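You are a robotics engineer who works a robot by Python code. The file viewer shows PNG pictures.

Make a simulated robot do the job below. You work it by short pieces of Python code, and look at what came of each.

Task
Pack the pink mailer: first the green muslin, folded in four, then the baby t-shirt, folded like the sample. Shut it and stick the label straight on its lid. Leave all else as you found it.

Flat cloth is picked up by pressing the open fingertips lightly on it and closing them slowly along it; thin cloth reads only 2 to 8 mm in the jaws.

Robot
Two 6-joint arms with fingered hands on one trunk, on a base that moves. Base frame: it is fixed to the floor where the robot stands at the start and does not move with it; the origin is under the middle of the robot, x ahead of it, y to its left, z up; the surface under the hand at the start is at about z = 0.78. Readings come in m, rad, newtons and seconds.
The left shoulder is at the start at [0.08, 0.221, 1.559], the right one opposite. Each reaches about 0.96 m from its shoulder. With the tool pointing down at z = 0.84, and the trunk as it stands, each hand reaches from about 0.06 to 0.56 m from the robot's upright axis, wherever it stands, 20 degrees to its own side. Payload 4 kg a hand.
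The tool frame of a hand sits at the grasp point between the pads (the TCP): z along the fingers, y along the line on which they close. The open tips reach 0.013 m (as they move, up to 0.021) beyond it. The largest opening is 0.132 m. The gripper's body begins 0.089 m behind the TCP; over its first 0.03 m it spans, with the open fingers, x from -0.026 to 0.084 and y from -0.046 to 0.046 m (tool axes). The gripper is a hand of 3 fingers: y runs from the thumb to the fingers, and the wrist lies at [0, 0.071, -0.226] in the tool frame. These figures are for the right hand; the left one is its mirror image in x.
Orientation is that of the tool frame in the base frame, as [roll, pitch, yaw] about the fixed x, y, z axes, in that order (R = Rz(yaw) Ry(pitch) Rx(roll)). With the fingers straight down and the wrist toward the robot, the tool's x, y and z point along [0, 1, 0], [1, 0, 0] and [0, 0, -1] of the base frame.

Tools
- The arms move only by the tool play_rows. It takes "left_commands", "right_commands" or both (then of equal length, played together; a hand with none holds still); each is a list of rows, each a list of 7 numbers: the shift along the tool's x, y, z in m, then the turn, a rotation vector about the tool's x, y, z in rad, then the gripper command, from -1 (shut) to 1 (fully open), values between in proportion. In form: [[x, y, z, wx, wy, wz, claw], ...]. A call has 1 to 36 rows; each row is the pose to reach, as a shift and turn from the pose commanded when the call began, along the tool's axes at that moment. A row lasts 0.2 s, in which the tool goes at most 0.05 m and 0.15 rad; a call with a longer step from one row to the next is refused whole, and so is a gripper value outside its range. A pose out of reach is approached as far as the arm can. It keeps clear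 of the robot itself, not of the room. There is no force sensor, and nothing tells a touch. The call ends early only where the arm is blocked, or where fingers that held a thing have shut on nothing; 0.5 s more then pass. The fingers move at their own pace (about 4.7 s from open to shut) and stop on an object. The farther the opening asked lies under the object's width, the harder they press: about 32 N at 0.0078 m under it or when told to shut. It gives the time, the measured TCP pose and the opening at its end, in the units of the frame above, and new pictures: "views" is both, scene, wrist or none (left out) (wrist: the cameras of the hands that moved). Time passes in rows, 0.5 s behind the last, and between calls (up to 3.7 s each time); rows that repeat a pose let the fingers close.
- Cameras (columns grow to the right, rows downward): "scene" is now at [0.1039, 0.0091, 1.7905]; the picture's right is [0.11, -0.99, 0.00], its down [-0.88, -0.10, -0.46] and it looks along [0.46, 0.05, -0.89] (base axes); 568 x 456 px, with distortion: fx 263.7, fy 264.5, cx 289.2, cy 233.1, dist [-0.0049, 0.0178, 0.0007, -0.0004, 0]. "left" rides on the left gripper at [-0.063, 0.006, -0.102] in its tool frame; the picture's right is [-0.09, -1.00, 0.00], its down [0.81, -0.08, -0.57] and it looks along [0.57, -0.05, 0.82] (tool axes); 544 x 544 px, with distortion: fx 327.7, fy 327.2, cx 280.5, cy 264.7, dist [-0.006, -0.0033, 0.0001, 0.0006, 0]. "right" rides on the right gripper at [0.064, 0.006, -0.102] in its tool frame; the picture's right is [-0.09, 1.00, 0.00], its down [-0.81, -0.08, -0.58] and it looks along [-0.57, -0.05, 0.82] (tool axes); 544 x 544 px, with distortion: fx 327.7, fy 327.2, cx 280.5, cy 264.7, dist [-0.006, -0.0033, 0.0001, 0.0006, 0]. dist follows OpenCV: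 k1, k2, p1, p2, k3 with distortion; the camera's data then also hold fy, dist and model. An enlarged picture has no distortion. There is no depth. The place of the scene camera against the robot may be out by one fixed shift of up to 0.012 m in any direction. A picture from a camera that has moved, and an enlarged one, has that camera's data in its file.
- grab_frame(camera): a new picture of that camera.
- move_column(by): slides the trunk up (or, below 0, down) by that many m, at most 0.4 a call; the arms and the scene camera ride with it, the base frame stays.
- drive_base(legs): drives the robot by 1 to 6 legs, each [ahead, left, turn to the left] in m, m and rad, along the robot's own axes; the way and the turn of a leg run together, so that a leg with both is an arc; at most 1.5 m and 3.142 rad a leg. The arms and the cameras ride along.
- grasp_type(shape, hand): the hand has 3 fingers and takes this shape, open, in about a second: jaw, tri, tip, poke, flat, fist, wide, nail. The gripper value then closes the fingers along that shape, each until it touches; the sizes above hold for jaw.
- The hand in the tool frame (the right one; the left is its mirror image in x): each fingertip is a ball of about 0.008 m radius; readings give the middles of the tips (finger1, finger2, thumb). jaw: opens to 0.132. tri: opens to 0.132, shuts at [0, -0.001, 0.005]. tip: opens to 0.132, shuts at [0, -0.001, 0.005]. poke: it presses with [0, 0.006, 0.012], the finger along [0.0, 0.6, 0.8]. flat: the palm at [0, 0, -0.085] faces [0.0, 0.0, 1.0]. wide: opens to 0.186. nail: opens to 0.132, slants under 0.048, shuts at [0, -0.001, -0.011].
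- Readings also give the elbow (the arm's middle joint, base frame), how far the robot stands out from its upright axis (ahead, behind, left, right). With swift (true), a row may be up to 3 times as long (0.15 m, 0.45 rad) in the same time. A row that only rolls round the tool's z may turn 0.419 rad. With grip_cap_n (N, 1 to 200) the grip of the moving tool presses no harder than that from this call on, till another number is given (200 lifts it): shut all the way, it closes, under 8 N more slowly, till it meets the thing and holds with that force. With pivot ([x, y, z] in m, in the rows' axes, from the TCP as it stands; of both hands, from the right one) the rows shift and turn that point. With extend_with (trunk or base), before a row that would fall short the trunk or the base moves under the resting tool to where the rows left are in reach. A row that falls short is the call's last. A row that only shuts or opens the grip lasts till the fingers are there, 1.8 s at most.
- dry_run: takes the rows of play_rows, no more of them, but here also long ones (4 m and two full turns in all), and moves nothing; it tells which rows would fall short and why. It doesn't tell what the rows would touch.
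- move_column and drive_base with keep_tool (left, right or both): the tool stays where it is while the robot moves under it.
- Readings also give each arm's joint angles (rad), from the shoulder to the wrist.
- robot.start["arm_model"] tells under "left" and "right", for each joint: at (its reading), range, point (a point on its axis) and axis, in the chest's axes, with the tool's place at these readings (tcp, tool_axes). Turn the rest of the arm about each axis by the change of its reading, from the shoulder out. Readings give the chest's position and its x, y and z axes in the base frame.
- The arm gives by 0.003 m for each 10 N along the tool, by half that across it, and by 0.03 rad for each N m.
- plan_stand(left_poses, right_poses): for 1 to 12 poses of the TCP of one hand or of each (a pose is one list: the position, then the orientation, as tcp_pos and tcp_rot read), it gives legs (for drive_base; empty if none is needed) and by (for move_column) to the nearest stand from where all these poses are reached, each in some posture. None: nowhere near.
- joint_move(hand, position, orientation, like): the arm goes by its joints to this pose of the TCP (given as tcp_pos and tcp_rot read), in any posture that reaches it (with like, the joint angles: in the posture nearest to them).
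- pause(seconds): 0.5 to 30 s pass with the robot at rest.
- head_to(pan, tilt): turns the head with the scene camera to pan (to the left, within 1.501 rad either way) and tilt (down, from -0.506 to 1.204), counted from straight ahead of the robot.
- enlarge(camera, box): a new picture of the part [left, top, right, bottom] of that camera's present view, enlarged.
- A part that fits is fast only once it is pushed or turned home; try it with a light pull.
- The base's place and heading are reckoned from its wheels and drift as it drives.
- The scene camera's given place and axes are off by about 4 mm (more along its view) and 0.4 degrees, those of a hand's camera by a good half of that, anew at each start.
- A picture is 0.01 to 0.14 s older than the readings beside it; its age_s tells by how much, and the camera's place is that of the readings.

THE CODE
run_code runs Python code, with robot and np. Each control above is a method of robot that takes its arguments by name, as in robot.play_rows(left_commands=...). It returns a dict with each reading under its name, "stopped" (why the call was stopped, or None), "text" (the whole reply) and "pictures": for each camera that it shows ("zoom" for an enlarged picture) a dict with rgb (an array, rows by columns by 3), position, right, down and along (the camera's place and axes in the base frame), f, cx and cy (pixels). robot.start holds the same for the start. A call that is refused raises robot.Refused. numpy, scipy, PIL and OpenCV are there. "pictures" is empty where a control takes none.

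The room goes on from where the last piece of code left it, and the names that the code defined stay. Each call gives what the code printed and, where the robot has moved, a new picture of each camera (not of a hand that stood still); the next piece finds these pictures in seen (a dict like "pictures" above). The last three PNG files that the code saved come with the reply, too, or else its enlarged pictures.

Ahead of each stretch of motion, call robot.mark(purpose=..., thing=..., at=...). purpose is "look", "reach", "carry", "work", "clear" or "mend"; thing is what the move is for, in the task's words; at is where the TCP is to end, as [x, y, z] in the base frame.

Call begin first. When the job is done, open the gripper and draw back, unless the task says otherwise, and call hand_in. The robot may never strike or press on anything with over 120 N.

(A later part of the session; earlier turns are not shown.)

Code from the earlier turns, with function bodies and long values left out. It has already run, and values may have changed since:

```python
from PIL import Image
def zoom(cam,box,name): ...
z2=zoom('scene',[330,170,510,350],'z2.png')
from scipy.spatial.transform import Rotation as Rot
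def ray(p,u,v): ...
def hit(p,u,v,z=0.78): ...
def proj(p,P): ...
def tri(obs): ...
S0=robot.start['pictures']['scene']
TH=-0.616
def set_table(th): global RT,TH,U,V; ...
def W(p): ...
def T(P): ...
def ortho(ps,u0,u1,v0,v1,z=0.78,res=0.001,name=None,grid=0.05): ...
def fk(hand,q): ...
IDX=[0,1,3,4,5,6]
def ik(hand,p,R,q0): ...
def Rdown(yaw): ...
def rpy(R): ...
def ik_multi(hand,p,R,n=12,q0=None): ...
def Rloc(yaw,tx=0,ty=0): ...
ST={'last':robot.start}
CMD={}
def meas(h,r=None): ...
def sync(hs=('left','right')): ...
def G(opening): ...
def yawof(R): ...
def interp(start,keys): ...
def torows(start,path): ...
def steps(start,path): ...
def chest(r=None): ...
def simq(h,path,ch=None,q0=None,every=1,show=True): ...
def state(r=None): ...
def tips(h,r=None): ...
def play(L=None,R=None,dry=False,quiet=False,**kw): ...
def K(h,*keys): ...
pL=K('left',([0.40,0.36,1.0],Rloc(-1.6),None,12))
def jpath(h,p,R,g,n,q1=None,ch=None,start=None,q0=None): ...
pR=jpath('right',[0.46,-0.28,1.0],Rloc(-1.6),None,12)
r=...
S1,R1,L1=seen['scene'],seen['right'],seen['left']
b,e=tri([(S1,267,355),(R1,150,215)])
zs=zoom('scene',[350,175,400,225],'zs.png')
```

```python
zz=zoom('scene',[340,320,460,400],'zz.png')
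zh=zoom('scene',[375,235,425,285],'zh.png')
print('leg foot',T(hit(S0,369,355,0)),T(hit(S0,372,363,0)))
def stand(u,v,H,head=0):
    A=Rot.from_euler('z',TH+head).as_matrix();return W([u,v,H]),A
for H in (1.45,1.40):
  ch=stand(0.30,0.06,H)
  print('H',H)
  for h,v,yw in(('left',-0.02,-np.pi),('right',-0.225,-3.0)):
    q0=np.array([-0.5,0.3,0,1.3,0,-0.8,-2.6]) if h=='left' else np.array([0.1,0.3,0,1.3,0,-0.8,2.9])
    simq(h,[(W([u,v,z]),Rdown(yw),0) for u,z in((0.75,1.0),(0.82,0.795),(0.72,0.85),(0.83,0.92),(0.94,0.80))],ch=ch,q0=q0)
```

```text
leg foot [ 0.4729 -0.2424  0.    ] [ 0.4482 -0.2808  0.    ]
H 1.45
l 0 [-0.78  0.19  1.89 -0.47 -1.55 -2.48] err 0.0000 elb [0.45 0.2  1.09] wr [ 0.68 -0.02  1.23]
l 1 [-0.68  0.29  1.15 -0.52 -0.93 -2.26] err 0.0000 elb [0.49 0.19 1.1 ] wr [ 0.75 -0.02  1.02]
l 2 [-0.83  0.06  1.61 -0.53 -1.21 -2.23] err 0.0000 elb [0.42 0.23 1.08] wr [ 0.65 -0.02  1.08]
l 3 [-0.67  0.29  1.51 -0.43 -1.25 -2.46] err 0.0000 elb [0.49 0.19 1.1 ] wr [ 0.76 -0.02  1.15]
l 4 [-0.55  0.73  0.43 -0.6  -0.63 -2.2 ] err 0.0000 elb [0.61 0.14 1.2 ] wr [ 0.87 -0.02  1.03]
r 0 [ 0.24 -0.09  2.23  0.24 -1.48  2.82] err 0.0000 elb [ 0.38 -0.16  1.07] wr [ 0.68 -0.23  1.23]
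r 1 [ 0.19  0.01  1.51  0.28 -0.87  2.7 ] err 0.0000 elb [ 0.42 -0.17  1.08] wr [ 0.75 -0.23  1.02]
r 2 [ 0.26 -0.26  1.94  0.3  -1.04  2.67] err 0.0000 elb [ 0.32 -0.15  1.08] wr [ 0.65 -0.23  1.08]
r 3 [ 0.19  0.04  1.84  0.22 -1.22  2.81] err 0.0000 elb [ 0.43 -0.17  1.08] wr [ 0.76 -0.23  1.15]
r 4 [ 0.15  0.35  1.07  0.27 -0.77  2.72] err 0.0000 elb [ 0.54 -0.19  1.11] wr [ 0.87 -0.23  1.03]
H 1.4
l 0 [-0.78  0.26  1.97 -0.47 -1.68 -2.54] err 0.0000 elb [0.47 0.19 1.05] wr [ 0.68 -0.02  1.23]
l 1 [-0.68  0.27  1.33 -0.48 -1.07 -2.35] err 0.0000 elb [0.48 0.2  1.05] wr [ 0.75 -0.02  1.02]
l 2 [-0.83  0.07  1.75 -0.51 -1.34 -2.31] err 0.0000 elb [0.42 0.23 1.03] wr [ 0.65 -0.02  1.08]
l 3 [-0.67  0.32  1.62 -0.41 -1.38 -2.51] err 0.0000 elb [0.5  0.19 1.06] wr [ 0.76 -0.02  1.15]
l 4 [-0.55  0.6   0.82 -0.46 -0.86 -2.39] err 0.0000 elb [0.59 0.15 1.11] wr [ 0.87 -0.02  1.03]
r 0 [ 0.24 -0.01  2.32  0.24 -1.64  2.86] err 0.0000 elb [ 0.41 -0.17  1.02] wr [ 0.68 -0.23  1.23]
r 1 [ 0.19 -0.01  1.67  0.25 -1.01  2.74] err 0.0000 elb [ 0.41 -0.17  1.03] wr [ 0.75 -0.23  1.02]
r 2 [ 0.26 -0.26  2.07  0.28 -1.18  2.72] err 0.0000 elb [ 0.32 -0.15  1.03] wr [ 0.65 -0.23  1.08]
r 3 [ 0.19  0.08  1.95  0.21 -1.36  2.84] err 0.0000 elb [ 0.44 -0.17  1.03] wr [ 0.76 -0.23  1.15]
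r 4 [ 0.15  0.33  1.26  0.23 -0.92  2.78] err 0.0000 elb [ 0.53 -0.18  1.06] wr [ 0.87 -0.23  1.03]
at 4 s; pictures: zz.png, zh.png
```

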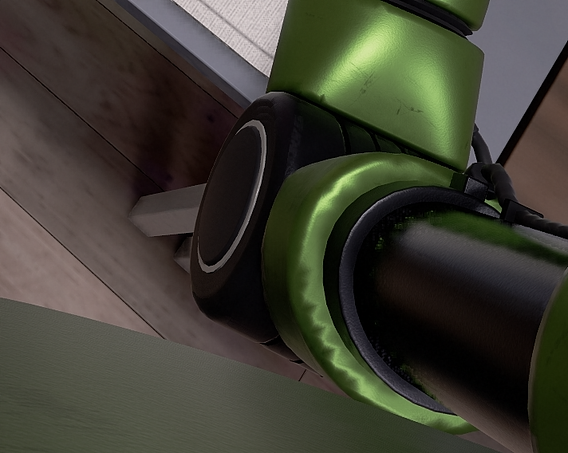

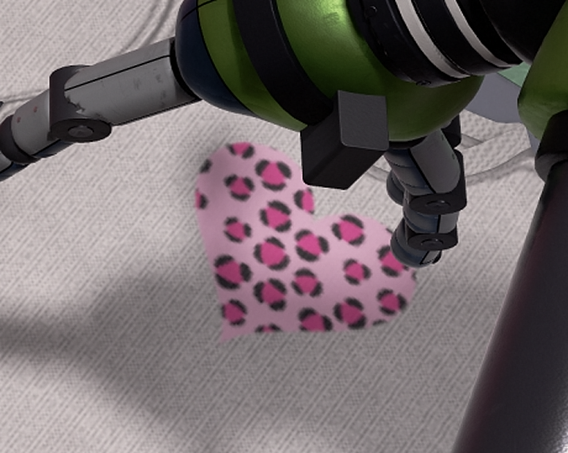

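```python
pL=K('left',([0.45,-0.07,1.0],Rloc(-np.pi+0.001),G(0.05),14))
pR=K('right',([0.45,-0.29,1.0],Rloc(-3.0),G(0.05),14))
simq('left',pL,every=4);simq('right',pR,every=4)
r=play(pL,pR,dry=True)
if 'fall short' not in r['text']:
    robot.mark(purpose='reach',thing='green muslin',at=list(W([0.75,-0.22,1.0])))
    r=play(pL,pR)
    print(r['left_fingertips'],r['right_fingertips'],r['stands out'])
    r=robot.drive_base(legs=[[0,0,TH],[0.30,0.07,0]]);ST['last']=r;sync();state();print(r['text'])
```

```text
l 3 [-0.15 -0.19  2.   -0.66 -1.55 -1.96] err 0.0000 elb [-0.09  0.21  1.18] wr [0.21 0.36 1.23]
l 7 [-0.47 -0.13  1.94 -0.62 -1.49 -2.06] err 0.0000 elb [-0.07  0.22  1.18] wr [0.26 0.27 1.23]
l 11 [-0.69  0.01  1.79 -0.55 -1.36 -2.24] err 0.0000 elb [-0.02  0.22  1.18] wr [0.32 0.2  1.23]
l 13 [-0.77  0.1   1.69 -0.48 -1.28 -2.35] err 0.0000 elb [0.01 0.21 1.19] wr [0.35 0.16 1.23]
r 3 [ 0.35 -0.02  1.83  0.7  -1.7   1.79] err 0.0000 elb [ 0.22 -0.13  1.18] wr [ 0.55 -0.04  1.23]
r 7 [ 0.33 -0.1   1.91  0.6  -1.45  2.11] err 0.0000 elb [ 0.19 -0.14  1.18] wr [ 0.52 -0.04  1.23]
r 11 [ 0.29 -0.16  1.97  0.41 -1.24  2.49] err 0.0000 elb [ 0.17 -0.14  1.18] wr [ 0.49 -0.03  1.23]
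r 13 [ 0.25 -0.18  1.99  0.27 -1.16  2.72] err 0.0000 elb [ 0.16 -0.15  1.18] wr [ 0.48 -0.03  1.23]
left 14 steps [0.031 0.11 ]
right 14 steps [0.001 0.1  ]
every row is in reach
left fingertips at the last pose, as now bent (base frame): [[0.375, -0.059, 0.996], [0.375, -0.083, 0.996], [0.524, -0.071, 0.997]]
right fingertips at the last pose, as now bent (base frame): [[0.377, -0.313, 0.996], [0.374, -0.289, 0.996], [0.523, -0.28, 0.997]]
t 7.7 stopped None base [0.0008, -0.0012, 0.001] chestz 1.5584
left T [0.4074 0.2015 1.0005] err [-0.0004 -0.0014  0.0005] rerr 0.005 yaw -2.53 z [-0. -0. -1.] open 0.0502 q [-0.77  0.09  1.7  -0.48 -1.29 -2.35]
right T [0.5336 0.0223 1.0005] err [-0.0012 -0.001   0.0005] rerr 0.002 yaw -2.38 z [ 0.  0. -1.] open 0.0502 q [ 0.26 -0.19  2.    0.28 -1.16  2.72]
[[-0.0126, 0.033, 0.0049], [0.0126, 0.0332, 0.0049], [0.0001, -0.0349, 0.0038]] [[0.0116, 0.0326, 0.0048], [-0.0121, 0.0328, 0.0051], [0.0002, -0.0339, 0.0043]] [0.52, 0.29, 0.32, 0.38]
t 12.2 stopped None base [0.2828, -0.1272, -0.638] chestz 1.5584
left T [ 0.7521 -0.0153  1.0003] err [0. 0. 0.] rerr 0.000 yaw 3.12 z [-0. -0. -1.] open 0.0502 q [-0.77  0.09  1.7  -0.49 -1.29 -2.35]
right T [ 0.7477 -0.2352  1.0002] err [0. 0. 0.] rerr 0.000 yaw -3.02 z [ 0.  0. -1.] open 0.0508 q [ 0.26 -0.19  2.    0.28 -1.16  2.72]
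clock: 12.2
left_tcp_pos: [0.605, -0.447, 1.0003]
left_tcp_rot: [3.14, -0.002, -2.206]
left_opening: 0.0502
left_shape: jaw
left_fingertips: [[-0.0126, 0.033, 0.0049], [0.0126, 0.0332, 0.0049], [0.0001, -0.0349, 0.0038]]
left_joint angles: [-0.773, 0.094, 0.0, 1.7, -0.487, -1.286, -2.351]
left_elbow: [0.492, -0.065, 1.189]
right_tcp_pos: [0.4744, -0.624, 1.0002]
right_tcp_rot: [-3.14, 0.0, -2.065]
right_opening: 0.0508
right_shape: jaw
right_fingertips: [[0.0116, 0.0326, 0.0048], [-0.0121, 0.0328, 0.0051], [0.0002, -0.0339, 0.0043]]
right_joint angles: [0.258, -0.192, 0.0, 2.0, 0.278, -1.161, 2.716]
right_elbow: [0.196, -0.322, 1.1831]
trunk travel left (down, up): [-0.811, 0.029]
robot x, y, heading: [0.2828, -0.1272, -0.638]
stands out: [0.52, 0.29, 0.32, 0.38]
chest position: [0.287, -0.1265, 1.5584]
chest axes: [[0.8048, -0.5936, -0.0026], [0.5936, 0.8048, 0.0005], [0.0017, -0.0019, 1.0]]
head pan, tilt: [0.115, 1.089]
at 12 s; pictures: scene, right, left
```

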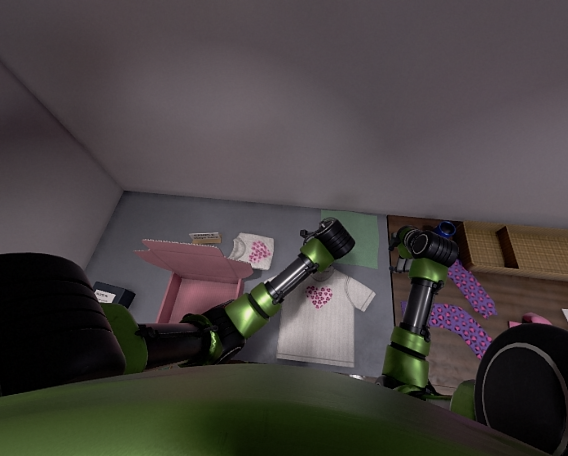

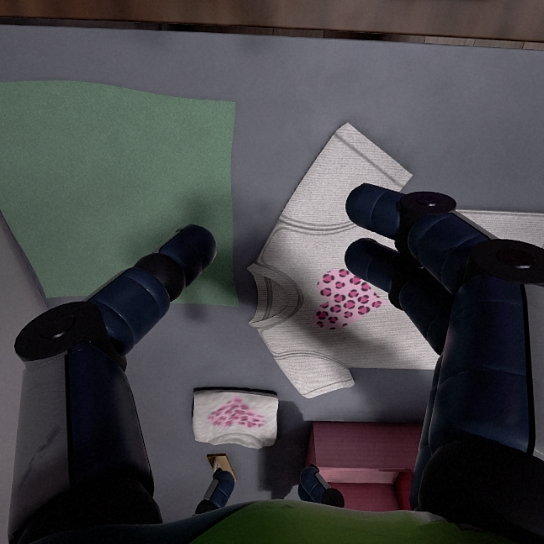

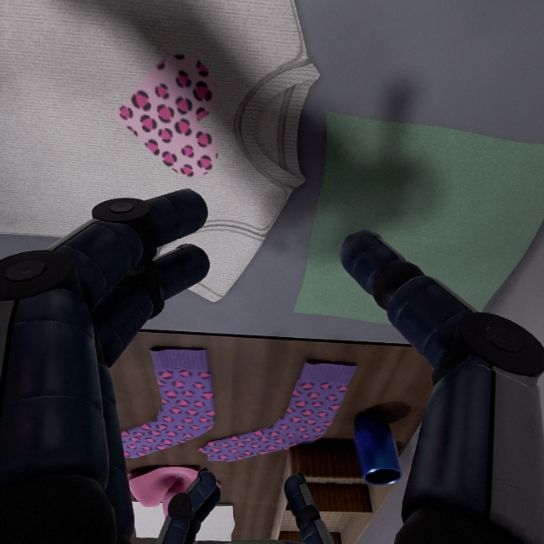

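```python
S2,R2,L2=seen['scene'],seen['right'],seen['left']
za=zoom('scene',[222,222,284,277],'za.png')
zb=zoom('scene',[182,220,230,256],'zb.png')
zc=zoom('right',[180,375,290,485],'zc.png')
for n,a,b in [('mus near-left',(238,305),(327,113)),('mus near-right',(235,101),(294,312)),('collarR',(248,266),(305,181)),('collarL',(249,323),(319,77)),('sleeveR',(348,123),(217,301))]:
    P,e=tri([(R2,*a),(L2,*b)]);print(n,T(P),e)
```

```text
mus near-left [ 0.7949 -0.0064  0.7814] [np.float64(0.0027956347535898632), np.float64(0.0027956347535899634)]
mus near-right [ 0.7873 -0.2496  0.7846] [np.float64(0.0016560891398416007), np.float64(0.0016560891398418158)]
collarR [ 0.7811 -0.0706  0.783 ] [np.float64(0.0015732997932890805), np.float64(0.0015732997932891366)]
collarL [0.7821 0.0218 0.786 ] [np.float64(0.0016397445999003861), np.float64(0.0016397445999003096)]
sleeveR [ 0.6867 -0.2348  0.7874] [np.float64(0.001067344364053425), np.float64(0.0010673443640535345)]
at 12 s; pictures: za.png, zb.png, zc.png
```

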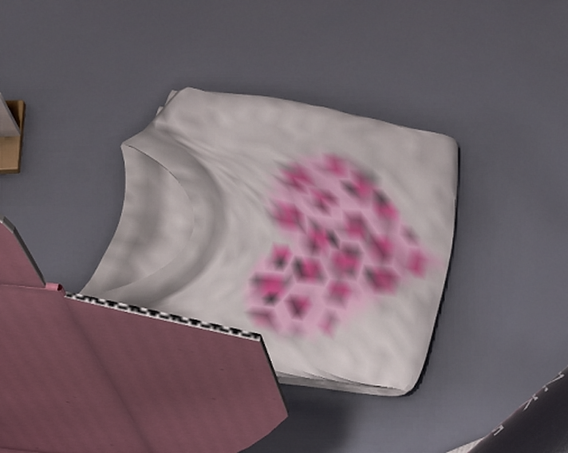

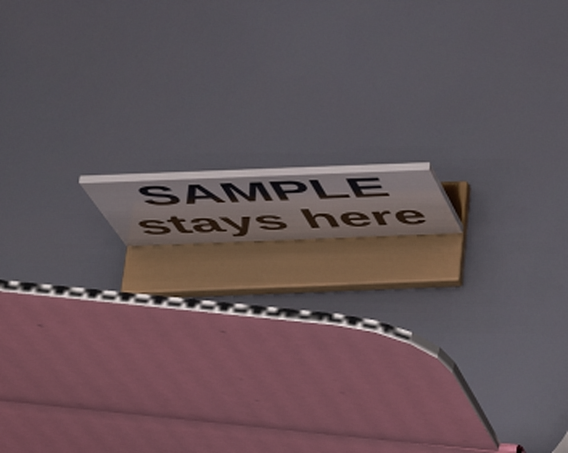

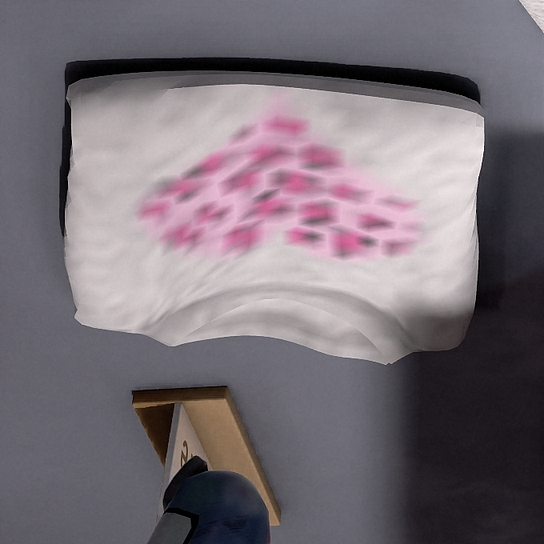

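```python
a=ortho([R2],0.62,1.12,-0.32,0.08,z=0.782,res=0.0008)
b=ortho([L2],0.62,1.12,-0.32,0.08,z=0.782,res=0.0008)
Image.fromarray(np.hstack([a,b])).save('o.png')
ortho([zc],0.70,0.96,0.14,0.42,z=0.80,res=0.0005,name='o2.png');
zd=zoom('right',[225,245,325,345],'zd.png')
```

```text
at 12 s; pictures: o.png, o2.png, zd.png
```

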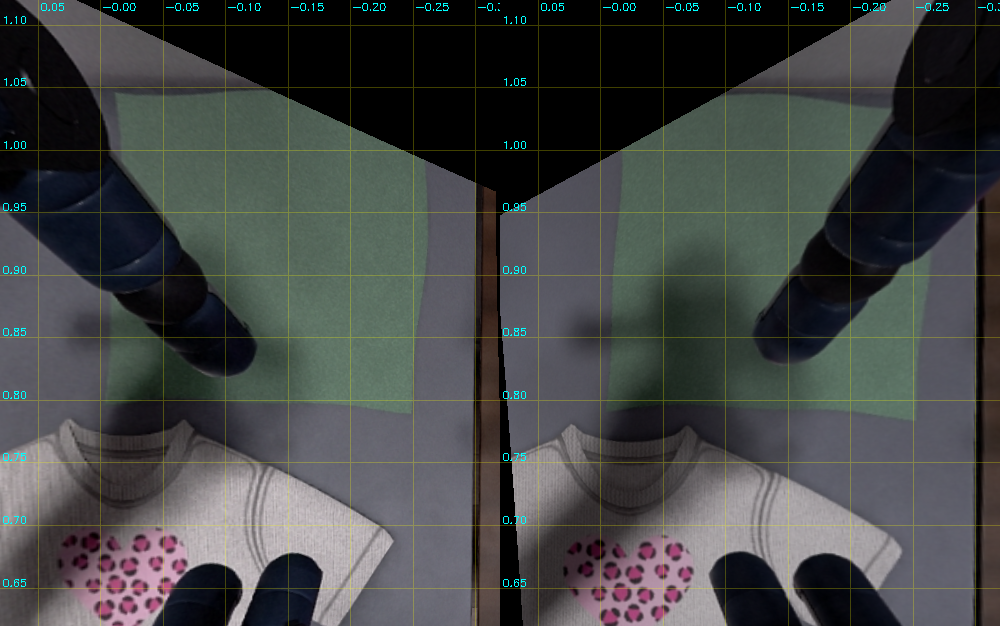

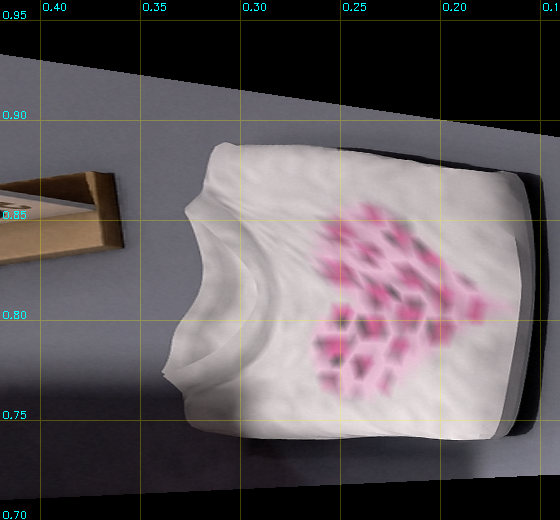

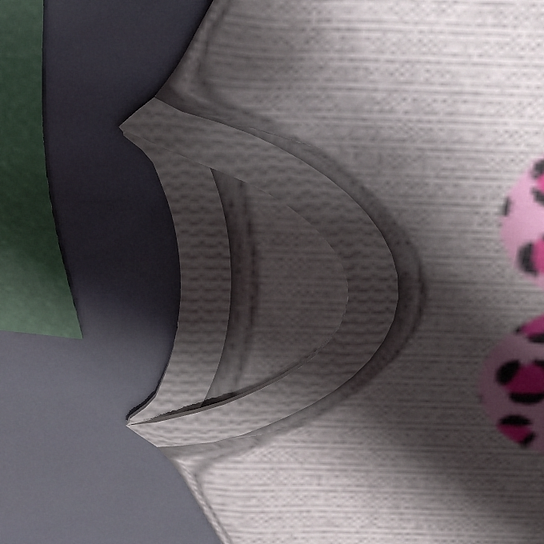

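```python
def base_call(fn,**kw):
    r=fn(**kw);ST['last']=r;sync();state();return r
robot.mark(purpose='reach',thing='green muslin',at=list(W([0.821,-0.228,0.80])))
base_call(robot.move_column,by=-0.11)
YL,YR=-np.pi+0.0,-3.08
pL=K('left',(W([0.822,-0.027,0.83]),Rdown(YL),G(0.036),4),(W([0.828,-0.028,0.802]),None,None,3))
pR=K('right',(W([0.815,-0.228,0.83]),Rdown(YR),G(0.036),4),(W([0.821,-0.228,0.802]),None,None,3))
r=play(pL,pR,dry=True)
if 'fall short' not in r['text']:
    r=play(pL,pR)
    print(tips('left'),tips('right'))
```

```text
t 14.1 stopped None base [0.2828, -0.1271, -0.638] chestz 1.4481
left T [ 0.7508 -0.0154  0.8916] err [0. 0. 0.] rerr 0.000 yaw 3.12 z [ 0. -0. -1.] open 0.0502 q [-0.78  0.09  1.7  -0.48 -1.29 -2.35]
right T [ 0.7462 -0.2351  0.8917] err [0. 0. 0.] rerr 0.000 yaw -3.02 z [ 0.  0. -1.] open 0.0508 q [ 0.26 -0.19  2.    0.28 -1.17  2.72]
left 7 steps [0.024 0.005]
right 7 steps [0.023 0.015]
every row is in reach
left fingertips at the last pose, as now bent (base frame): [[0.639, -0.473, 0.796], [0.626, -0.492, 0.796], [0.687, -0.521, 0.797]]
right fingertips at the last pose, as now bent (base frame): [[0.504, -0.654, 0.796], [0.517, -0.634, 0.796], [0.568, -0.679, 0.797]]
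t 16.1 stopped None base [0.2828, -0.1271, -0.638] chestz 1.4482
left T [ 0.828  -0.0284  0.8013] err [ 0.     -0.0004 -0.0007] rerr 0.007 yaw 3.14 z [-0.01  0.   -1.  ] open 0.0369 q [-0.68  0.3   1.18 -0.52 -0.97 -2.26]
right T [ 0.8216 -0.228   0.801 ] err [ 0.0006  0.     -0.001 ] rerr 0.004 yaw -3.08 z [-0.  0. -1.] open 0.035 q [ 0.18 -0.    1.56  0.22 -0.88  2.81]
[[ 0.8024 -0.0165  0.7968]
 [ 0.8016 -0.0412  0.7962]
 [ 0.8555 -0.0283  0.7963]] [[ 0.7959 -0.2415  0.7958]
 [ 0.7958 -0.2177  0.796 ]
 [ 0.8491 -0.2264  0.7965]]
at 16 s; pictures: scene, right, left
```

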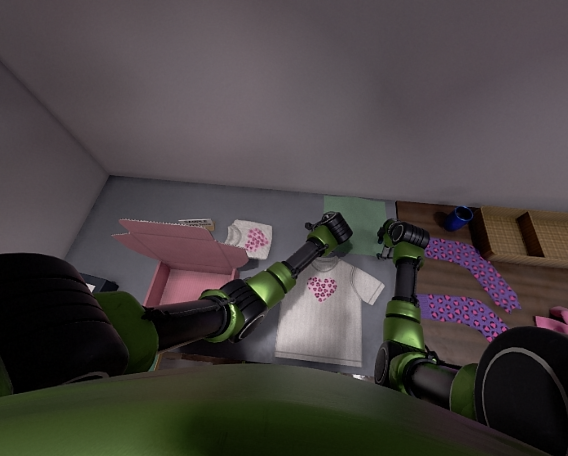

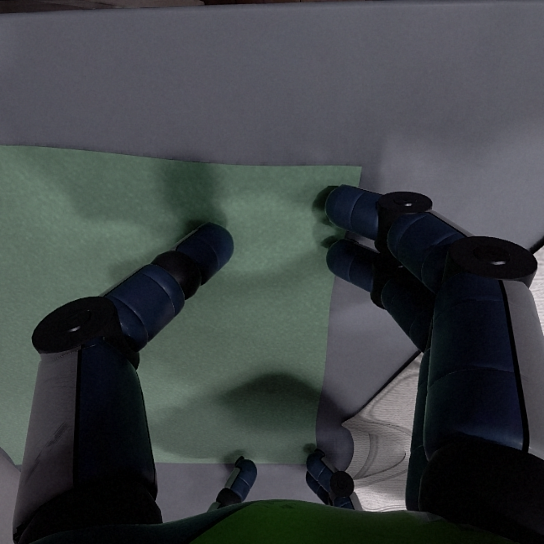

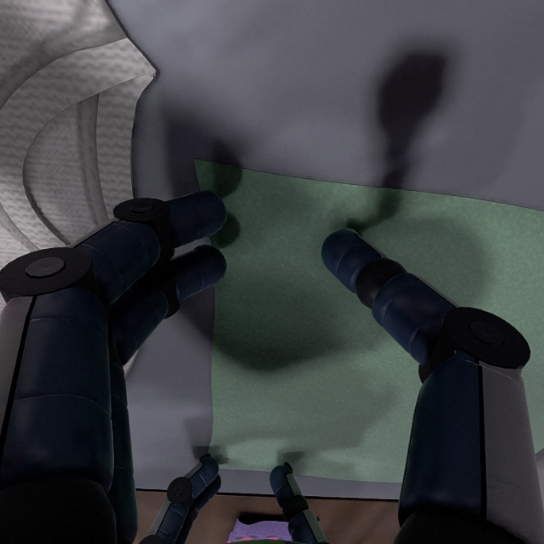

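```python
R3,L3=seen['right'],seen['left']
print([(T(a),b) for a,b in [tri([(R3,361,167),(R2,235,101),(L2,294,312)]),tri([(L3,195,158),(L2,327,113),(R2,238,305)])]])
robot.mark(purpose='reach',thing='green muslin',at=list(W([0.821,-0.228,0.7925])))
r=play(K('left',(W([0.828,-0.028,0.7925]),None,None,3)),K('right',(W([0.821,-0.228,0.7925]),None,None,3)))
print(tips('left'),tips('right'),r['left_fingertips'],r['right_fingertips'])
```

```text
[(array([ 0.7888, -0.2499,  0.7828]), [np.float64(0.002620457900393451), np.float64(0.0007470002565207599), np.float64(0.003097146498046453)]), (array([ 0.7942, -0.0057,  0.7813]), [np.float64(0.001775783616032152), np.float64(0.0021685160921852483), np.float64(0.0035548523765514518)])]
t 17.1 stopped None base [0.2828, -0.1272, -0.638] chestz 1.4486
left T [ 0.8284 -0.0276  0.7949] err [0.0004 0.0004 0.0024] rerr 0.004 yaw 3.14 z [-0.  0. -1.] open 0.0372 q [-0.68  0.3   1.14 -0.53 -0.94 -2.24]
right T [ 0.822  -0.2286  0.795 ] err [ 0.001  -0.0006  0.0025] rerr 0.003 yaw -3.08 z [ 0.  0. -1.] open 0.0357 q [ 0.18  0.    1.52  0.22 -0.86  2.8 ]
[[ 0.8029 -0.0157  0.7903]
 [ 0.8021 -0.0404  0.7897]
 [ 0.8559 -0.0275  0.7901]] [[ 0.7963 -0.2421  0.7898]
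 [ 0.7962 -0.2182  0.7899]
 [ 0.8495 -0.2269  0.7905]] [[-0.0118, 0.0256, 0.0047], [0.0129, 0.0263, 0.0052], [-0.0002, -0.0275, 0.0048]] [[0.012, 0.0265, 0.0052], [-0.0118, 0.0252, 0.0051], [0.0, -0.0275, 0.0045]]
at 17 s; pictures: scene, right, left
```

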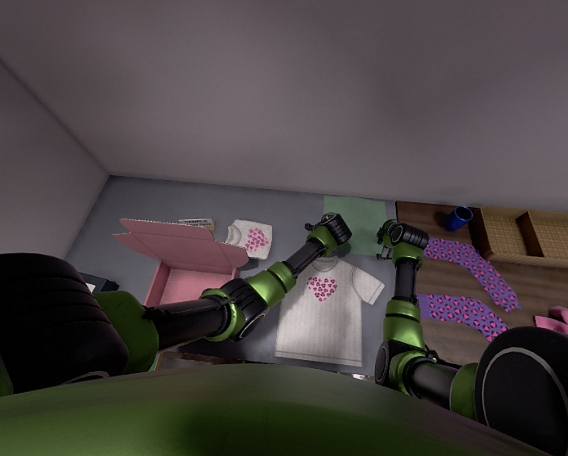

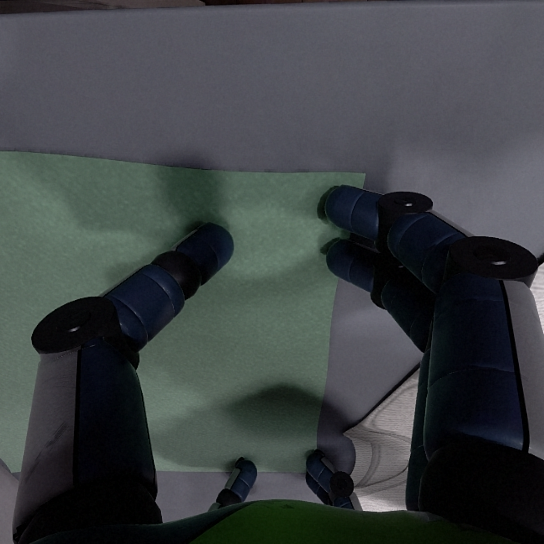

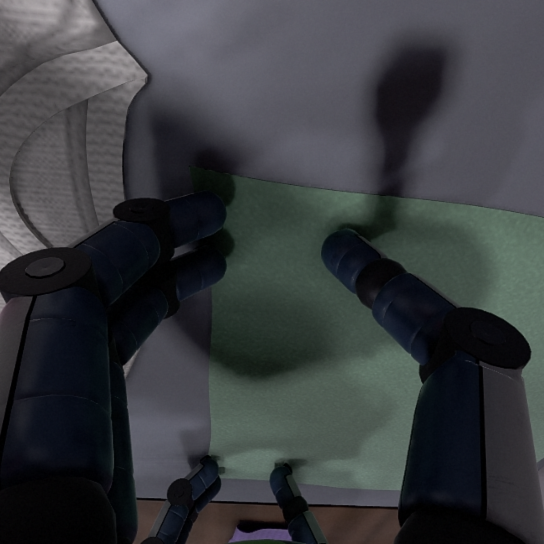

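```python
robot.mark(purpose='work',thing='green muslin',at=list(W([0.821,-0.228,0.7935])))
r=play(K('left',(W([0.828,-0.028,0.7935]),None,G(0.03),1),(None,None,-1,8),(None,None,-1,1)),K('right',(W([0.821,-0.228,0.7935]),None,G(0.03),1),(None,None,-1,8),(None,None,-1,1)),views='wrist')
print(tips('left'),tips('right'))
Image.fromarray(np.hstack([r['pictures']['left']['rgb'],r['pictures']['right']['rgb']])).save('o.png')
```

```text
t 21.3 stopped None base [0.2828, -0.1271, -0.638] chestz 1.4482
left T [ 0.8281 -0.0281  0.7926] err [ 0.0001 -0.0001 -0.0009] rerr 0.007 yaw 3.14 z [-0.01  0.   -1.  ] open 0.0065 q [-0.68  0.3   1.14 -0.53 -0.94 -2.24]
right T [ 0.8217 -0.2279  0.7924] err [ 0.0007  0.0001 -0.0011] rerr 0.004 yaw -3.08 z [-0.  0. -1.] open 0.0056 q [ 0.18  0.    1.52  0.22 -0.86  2.8 ]
[[ 0.8232 -0.0166  0.7909]
 [ 0.8218 -0.0398  0.7905]
 [ 0.8325 -0.0282  0.7927]] [[ 0.817  -0.24    0.7893]
 [ 0.8155 -0.2166  0.7903]
 [ 0.8255 -0.2271  0.7925]]
at 21 s; pictures: scene, right, left, o.png
```

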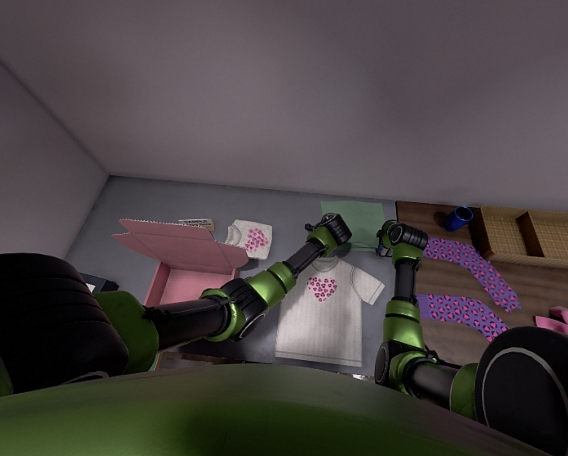

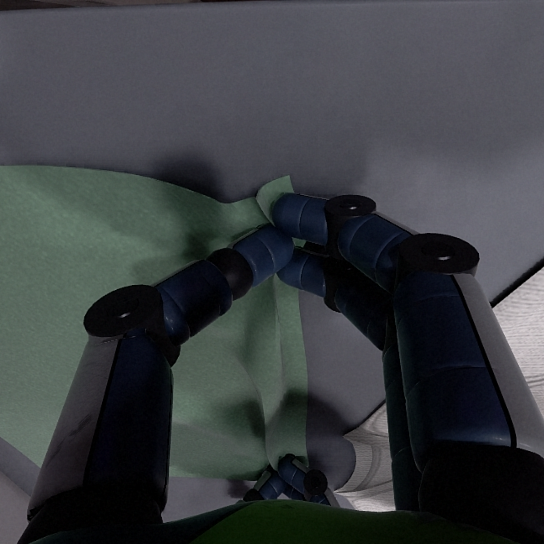

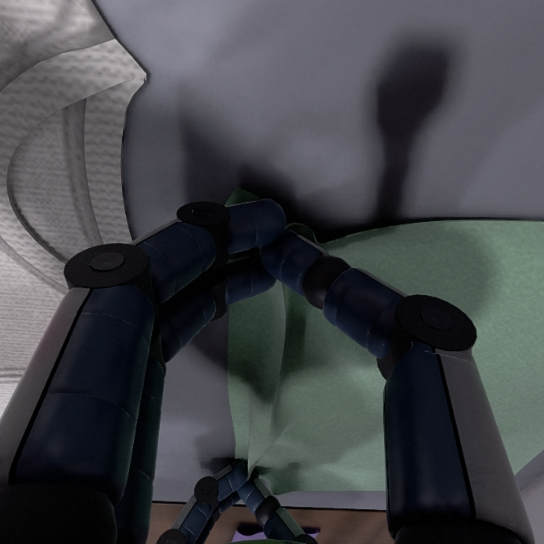

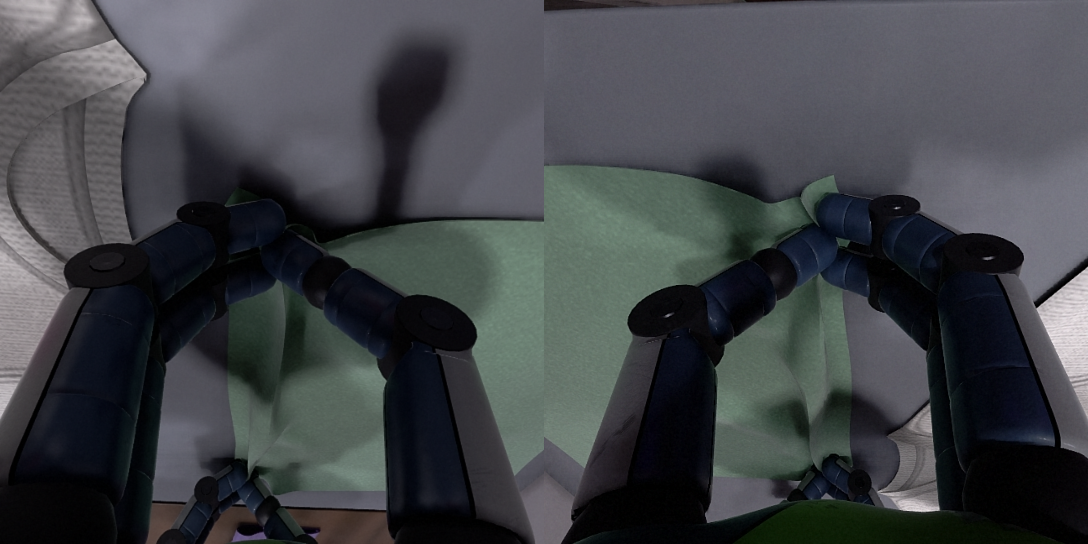

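```python
robot.mark(purpose='work',thing='green muslin',at=list(W([0.765,-0.228,0.875])))
r=play(K('left',(W([0.815,-0.028,0.815]),None,None,2),(W([0.772,-0.028,0.875]),None,None,5)),K('right',(W([0.808,-0.228,0.815]),None,None,2),(W([0.765,-0.228,0.875]),None,None,5)),views='both')
P=r['pictures']
a=ortho([P['right']],0.66,1.08,-0.32,0.08,z=0.782,res=0.0008)
b=ortho([P['left']],0.66,1.08,-0.32,0.08,z=0.782,res=0.0008)
Image.fromarray(np.hstack([a,b])).save('o.png')
```

```text
t 23.3 stopped None base [0.2828, -0.1271, -0.638] chestz 1.4482
left T [ 0.7718 -0.028   0.8739] err [-0.0002  0.     -0.0011] rerr 0.007 yaw 3.14 z [-0.01  0.   -1.  ] open 0.0065 q [-0.76  0.16  1.57 -0.5  -1.24 -2.32]
right T [ 0.7651 -0.2278  0.8741] err [ 0.0001  0.0002 -0.0009] rerr 0.004 yaw -3.08 z [-0.  0. -1.] open 0.0053 q [ 0.21 -0.16  1.92  0.21 -1.1   2.82]
at 23 s; pictures: scene, right, left, o.png
```

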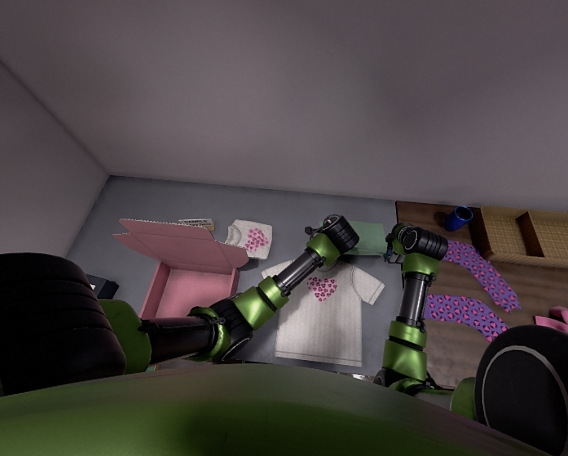

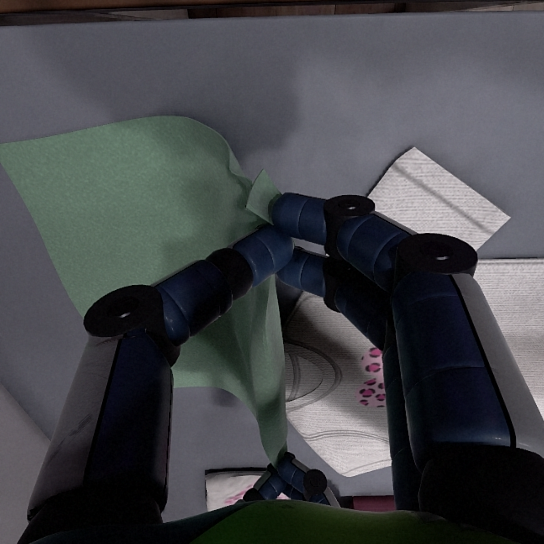

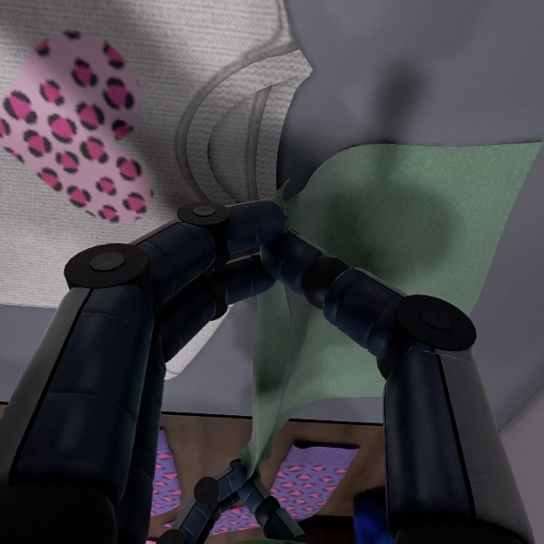

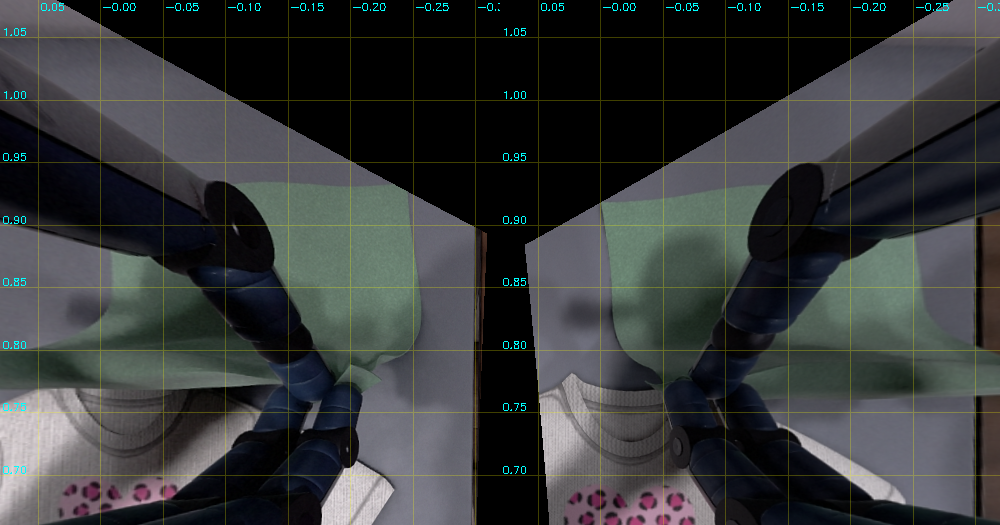

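```python
robot.mark(purpose='work',thing='green muslin',at=list(W([0.893,-0.224,0.803])))
def arcL(v,du):
    return [(W([0.805+du,v,0.882]),None,None,3),(W([0.845+du,v,0.868]),None,None,3),(W([0.876+du,v,0.838]),None,None,3),(W([0.891+du,v,0.803]),None,None,4)]
r=play(K('left',*arcL(-0.024,-0.002)),K('right',*arcL(-0.225,0.002)),views='both')
def o2(P,u0,u1,v0,v1,z=0.783,res=0.0007,cams=('left','right'),name='o.png'):
    Image.fromarray(np.hstack([ortho([P[c]],u0,u1,v0,v1,z=z,res=res) for c in cams])).save(name)
o2(r['pictures'],0.72,1.02,-0.30,0.06)
```

```text
t 26.7 stopped None base [0.2828, -0.1271, -0.638] chestz 1.4482
left T [ 0.8882 -0.0237  0.8022] err [-0.0008  0.0003 -0.0008] rerr 0.007 yaw 3.14 z [-0.01  0.   -1.  ] open 0.0065 q [-0.6   0.45  0.95 -0.51 -0.87 -2.3 ]
right T [ 0.8931 -0.2251  0.8021] err [ 0.0001 -0.0001 -0.0009] rerr 0.006 yaw -3.08 z [ 0. -0. -1.] open 0.0053 q [ 0.14  0.18  1.33  0.18 -0.83  2.85]
at 27 s; pictures: scene, right, left, o.png
```

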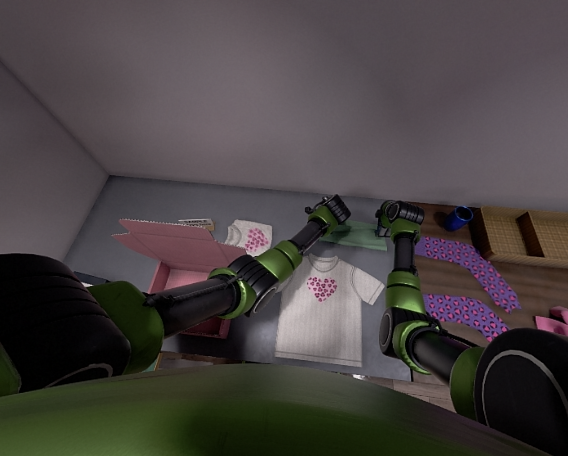

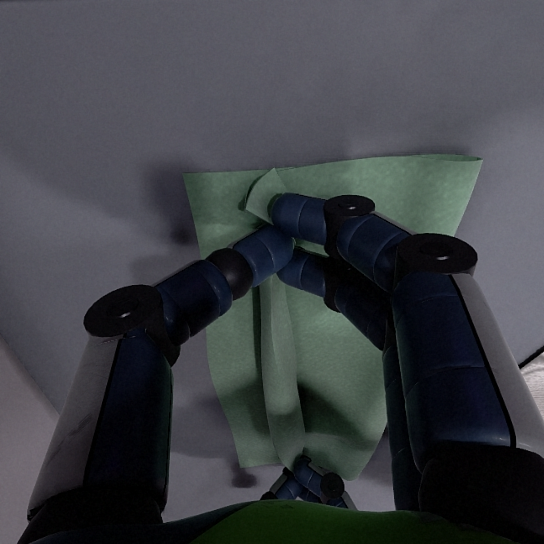

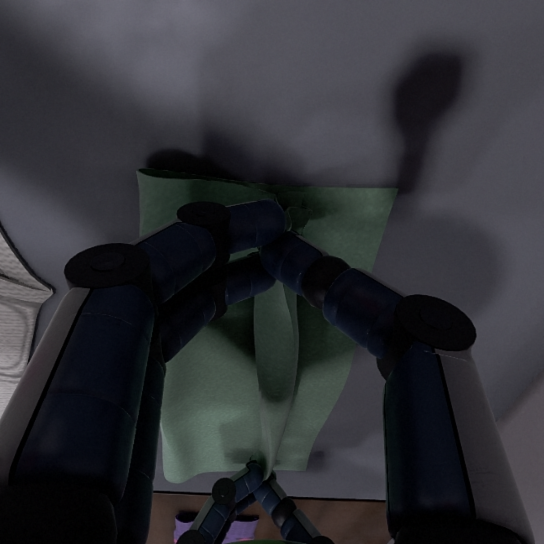

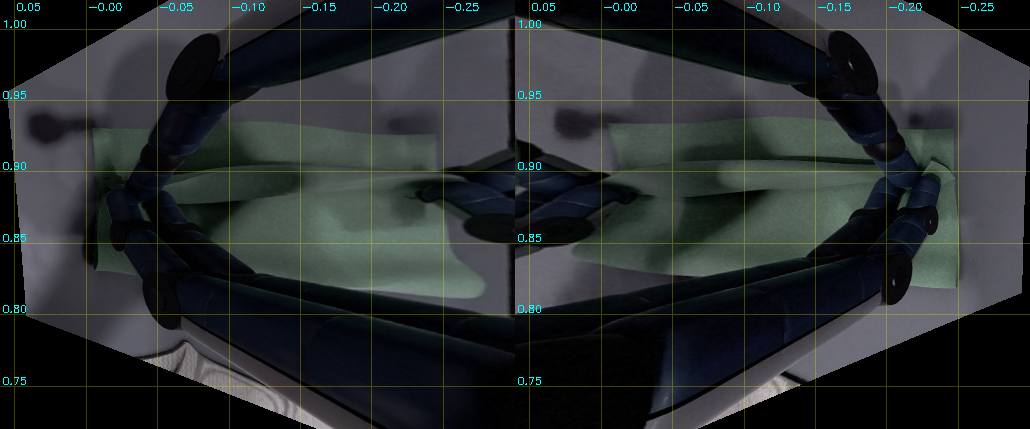

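```python
a=zoom('left',[120,120,420,420],'za.png');b=zoom('right',[170,110,500,440],'zb.png');c=zoom('scene',[300,195,410,275],'zc.png')
P=seen
print(T(hit(P['left'],398,189,0.782)),T(hit(P['left'],138,172,0.785)),T(hit(P['right'],183,174,0.782)),T(hit(P['right'],482,158,0.785)))
```

```text
[ 0.9314 -0.0051  0.782 ] [ 0.8323 -0.0062  0.785 ] [ 0.9303 -0.246   0.782 ] [ 0.82   -0.2495  0.785 ]
at 27 s; pictures: za.png, zb.png, zc.png
```

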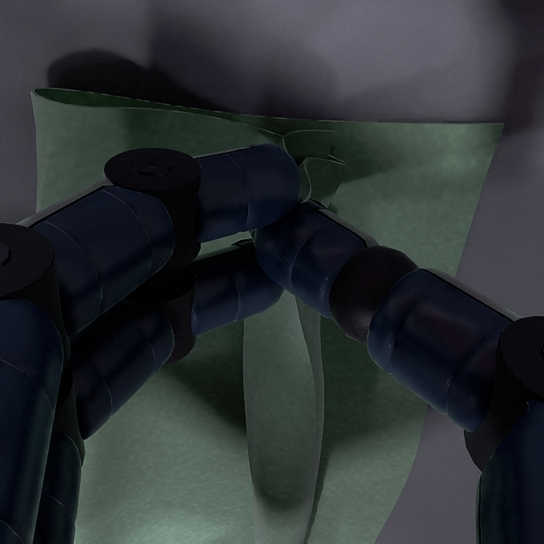

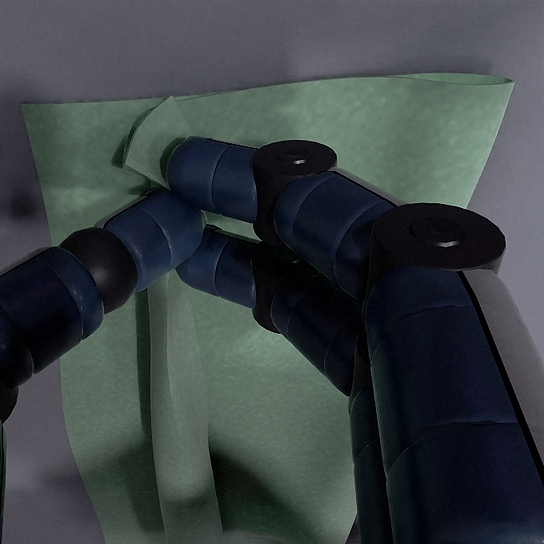

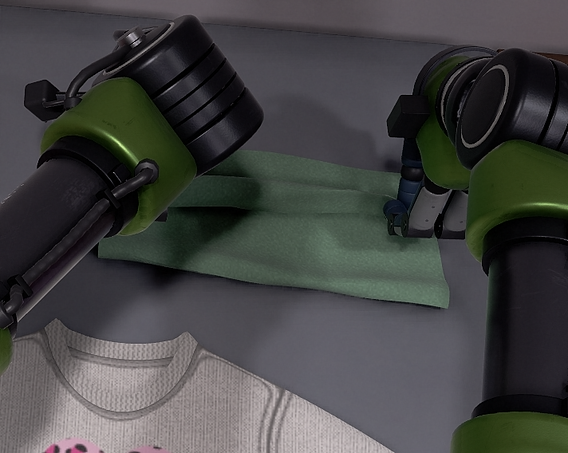

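```python
robot.mark(purpose='work',thing='green muslin',at=list(W([0.874,-0.225,0.802])))
def rb(v,uf):
    return [(W([uf-0.005,v,0.83]),None,None,2),(W([uf-0.04,v,0.84]),None,None,3),(W([uf-0.015,v,0.826]),None,None,2),(W([uf,v,0.802]),None,None,3)]
r=play(K('left',*rb(-0.025,0.855)),K('right',*rb(-0.225,0.874)),views='both')
o2(r['pictures'],0.72,1.02,-0.30,0.06)
```

```text
t 29.9 stopped None base [0.2828, -0.1271, -0.638] chestz 1.4482
left T [ 0.8549 -0.0251  0.8016] err [-0.0001 -0.0001 -0.0004] rerr 0.007 yaw 3.14 z [-0.01  0.   -1.  ] open 0.0065 q [-0.64  0.36  1.09 -0.51 -0.93 -2.28]
right T [ 0.8752 -0.2257  0.8009] err [ 0.0012 -0.0007 -0.0011] rerr 0.003 yaw -3.08 z [-0. -0. -1.] open 0.0053 q [ 0.14  0.14  1.38  0.19 -0.84  2.84]
at 30 s; pictures: scene, right, left, o.png
```

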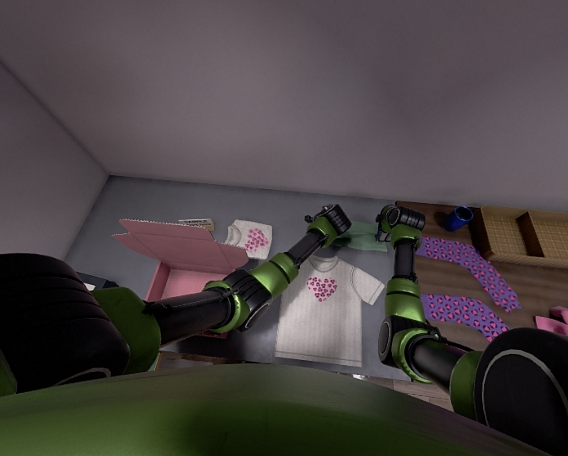

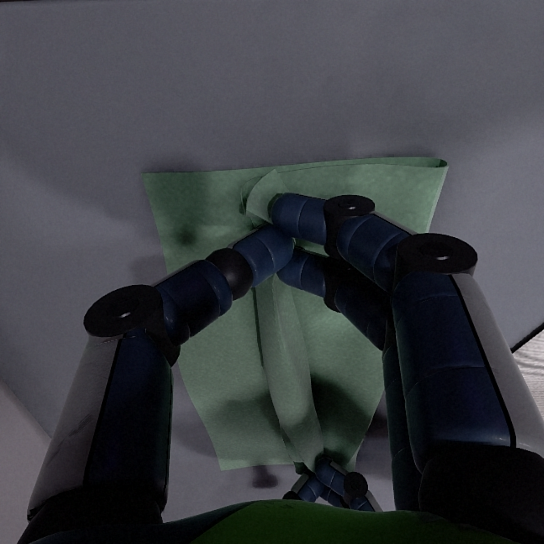

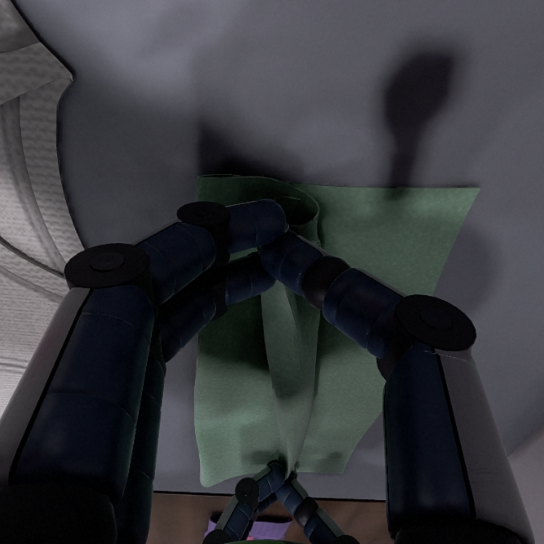

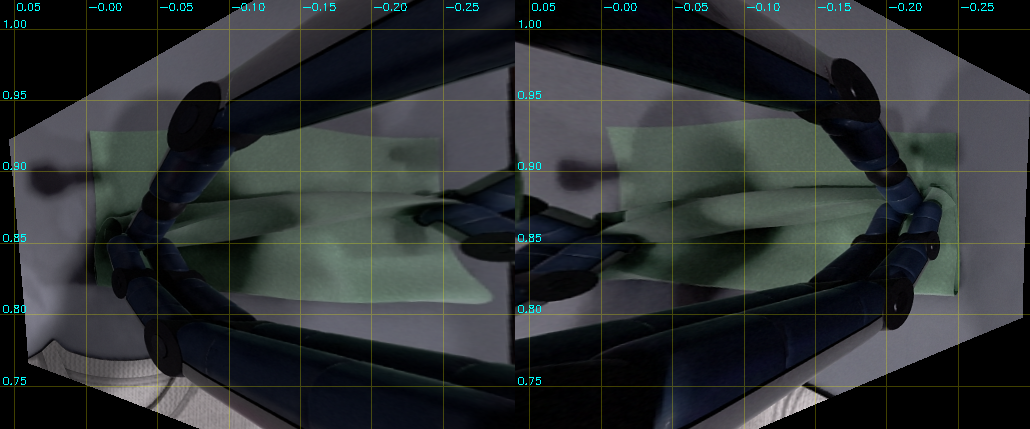

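```python
robot.mark(purpose='clear',thing='green muslin',at=list(W([0.894,-0.225,0.806])))
r=play(K('left',(None,None,G(0.012),2),(W([0.875,-0.025,0.806]),None,G(0.04),6)),K('right',(None,None,G(0.012),2),(W([0.894,-0.225,0.806]),None,G(0.04),6)),views='both')
o2(r['pictures'],0.72,1.02,-0.30,0.06)
```

```text
t 32.5 stopped None base [0.2828, -0.1271, -0.638] chestz 1.4482
left T [ 0.875  -0.0249  0.8047] err [ 0.      0.0001 -0.0013] rerr 0.007 yaw 3.14 z [-0.01  0.   -1.  ] open 0.0384 q [-0.62  0.41  1.02 -0.51 -0.9  -2.3 ]
right T [ 0.8953 -0.2263  0.805 ] err [ 0.0013 -0.0013 -0.001 ] rerr 0.004 yaw -3.08 z [-0. -0. -1.] open 0.0387 q [ 0.14  0.19  1.33  0.18 -0.84  2.85]
at 32 s; pictures: scene, right, left, o.png
```

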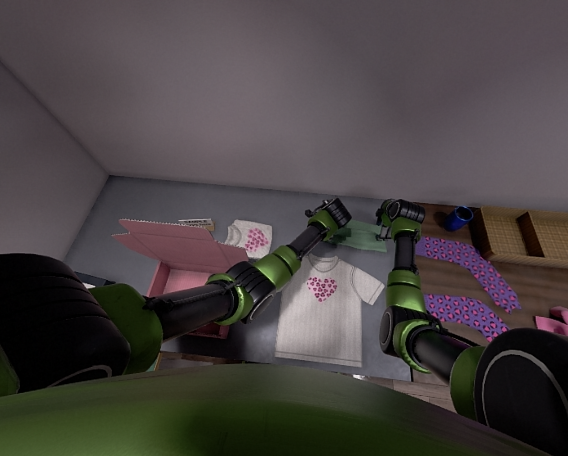

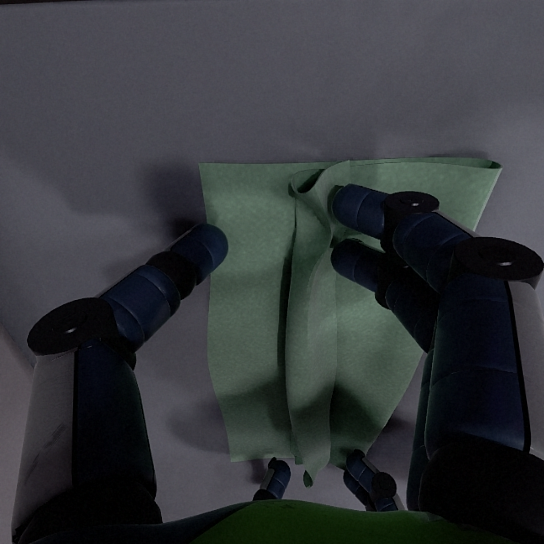

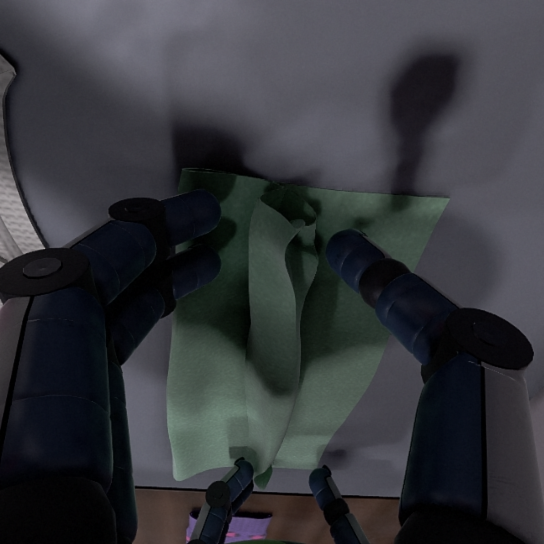

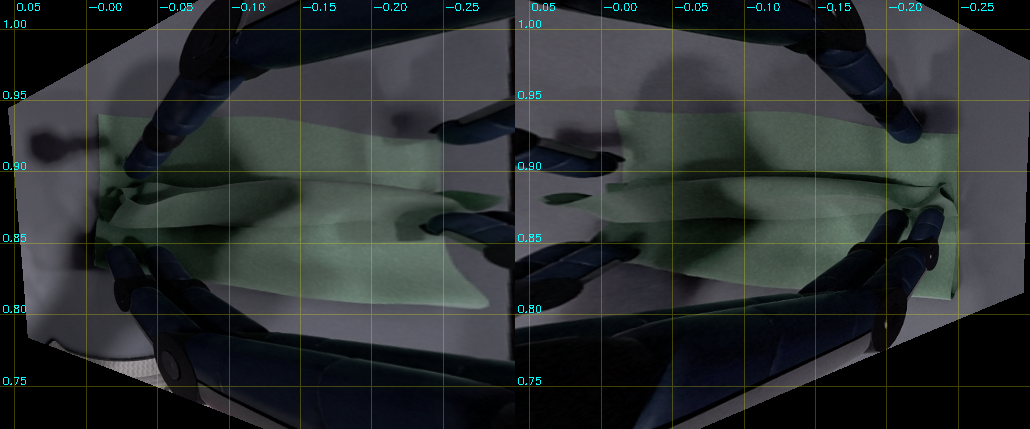

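```python
a=zoom('left',[170,140,390,360],'za.png');b=zoom('right',[220,120,440,340],'zb.png');c=zoom('scene',[305,200,405,270],'zc.png')
```

```text
at 32 s; pictures: za.png, zb.png, zc.png
```

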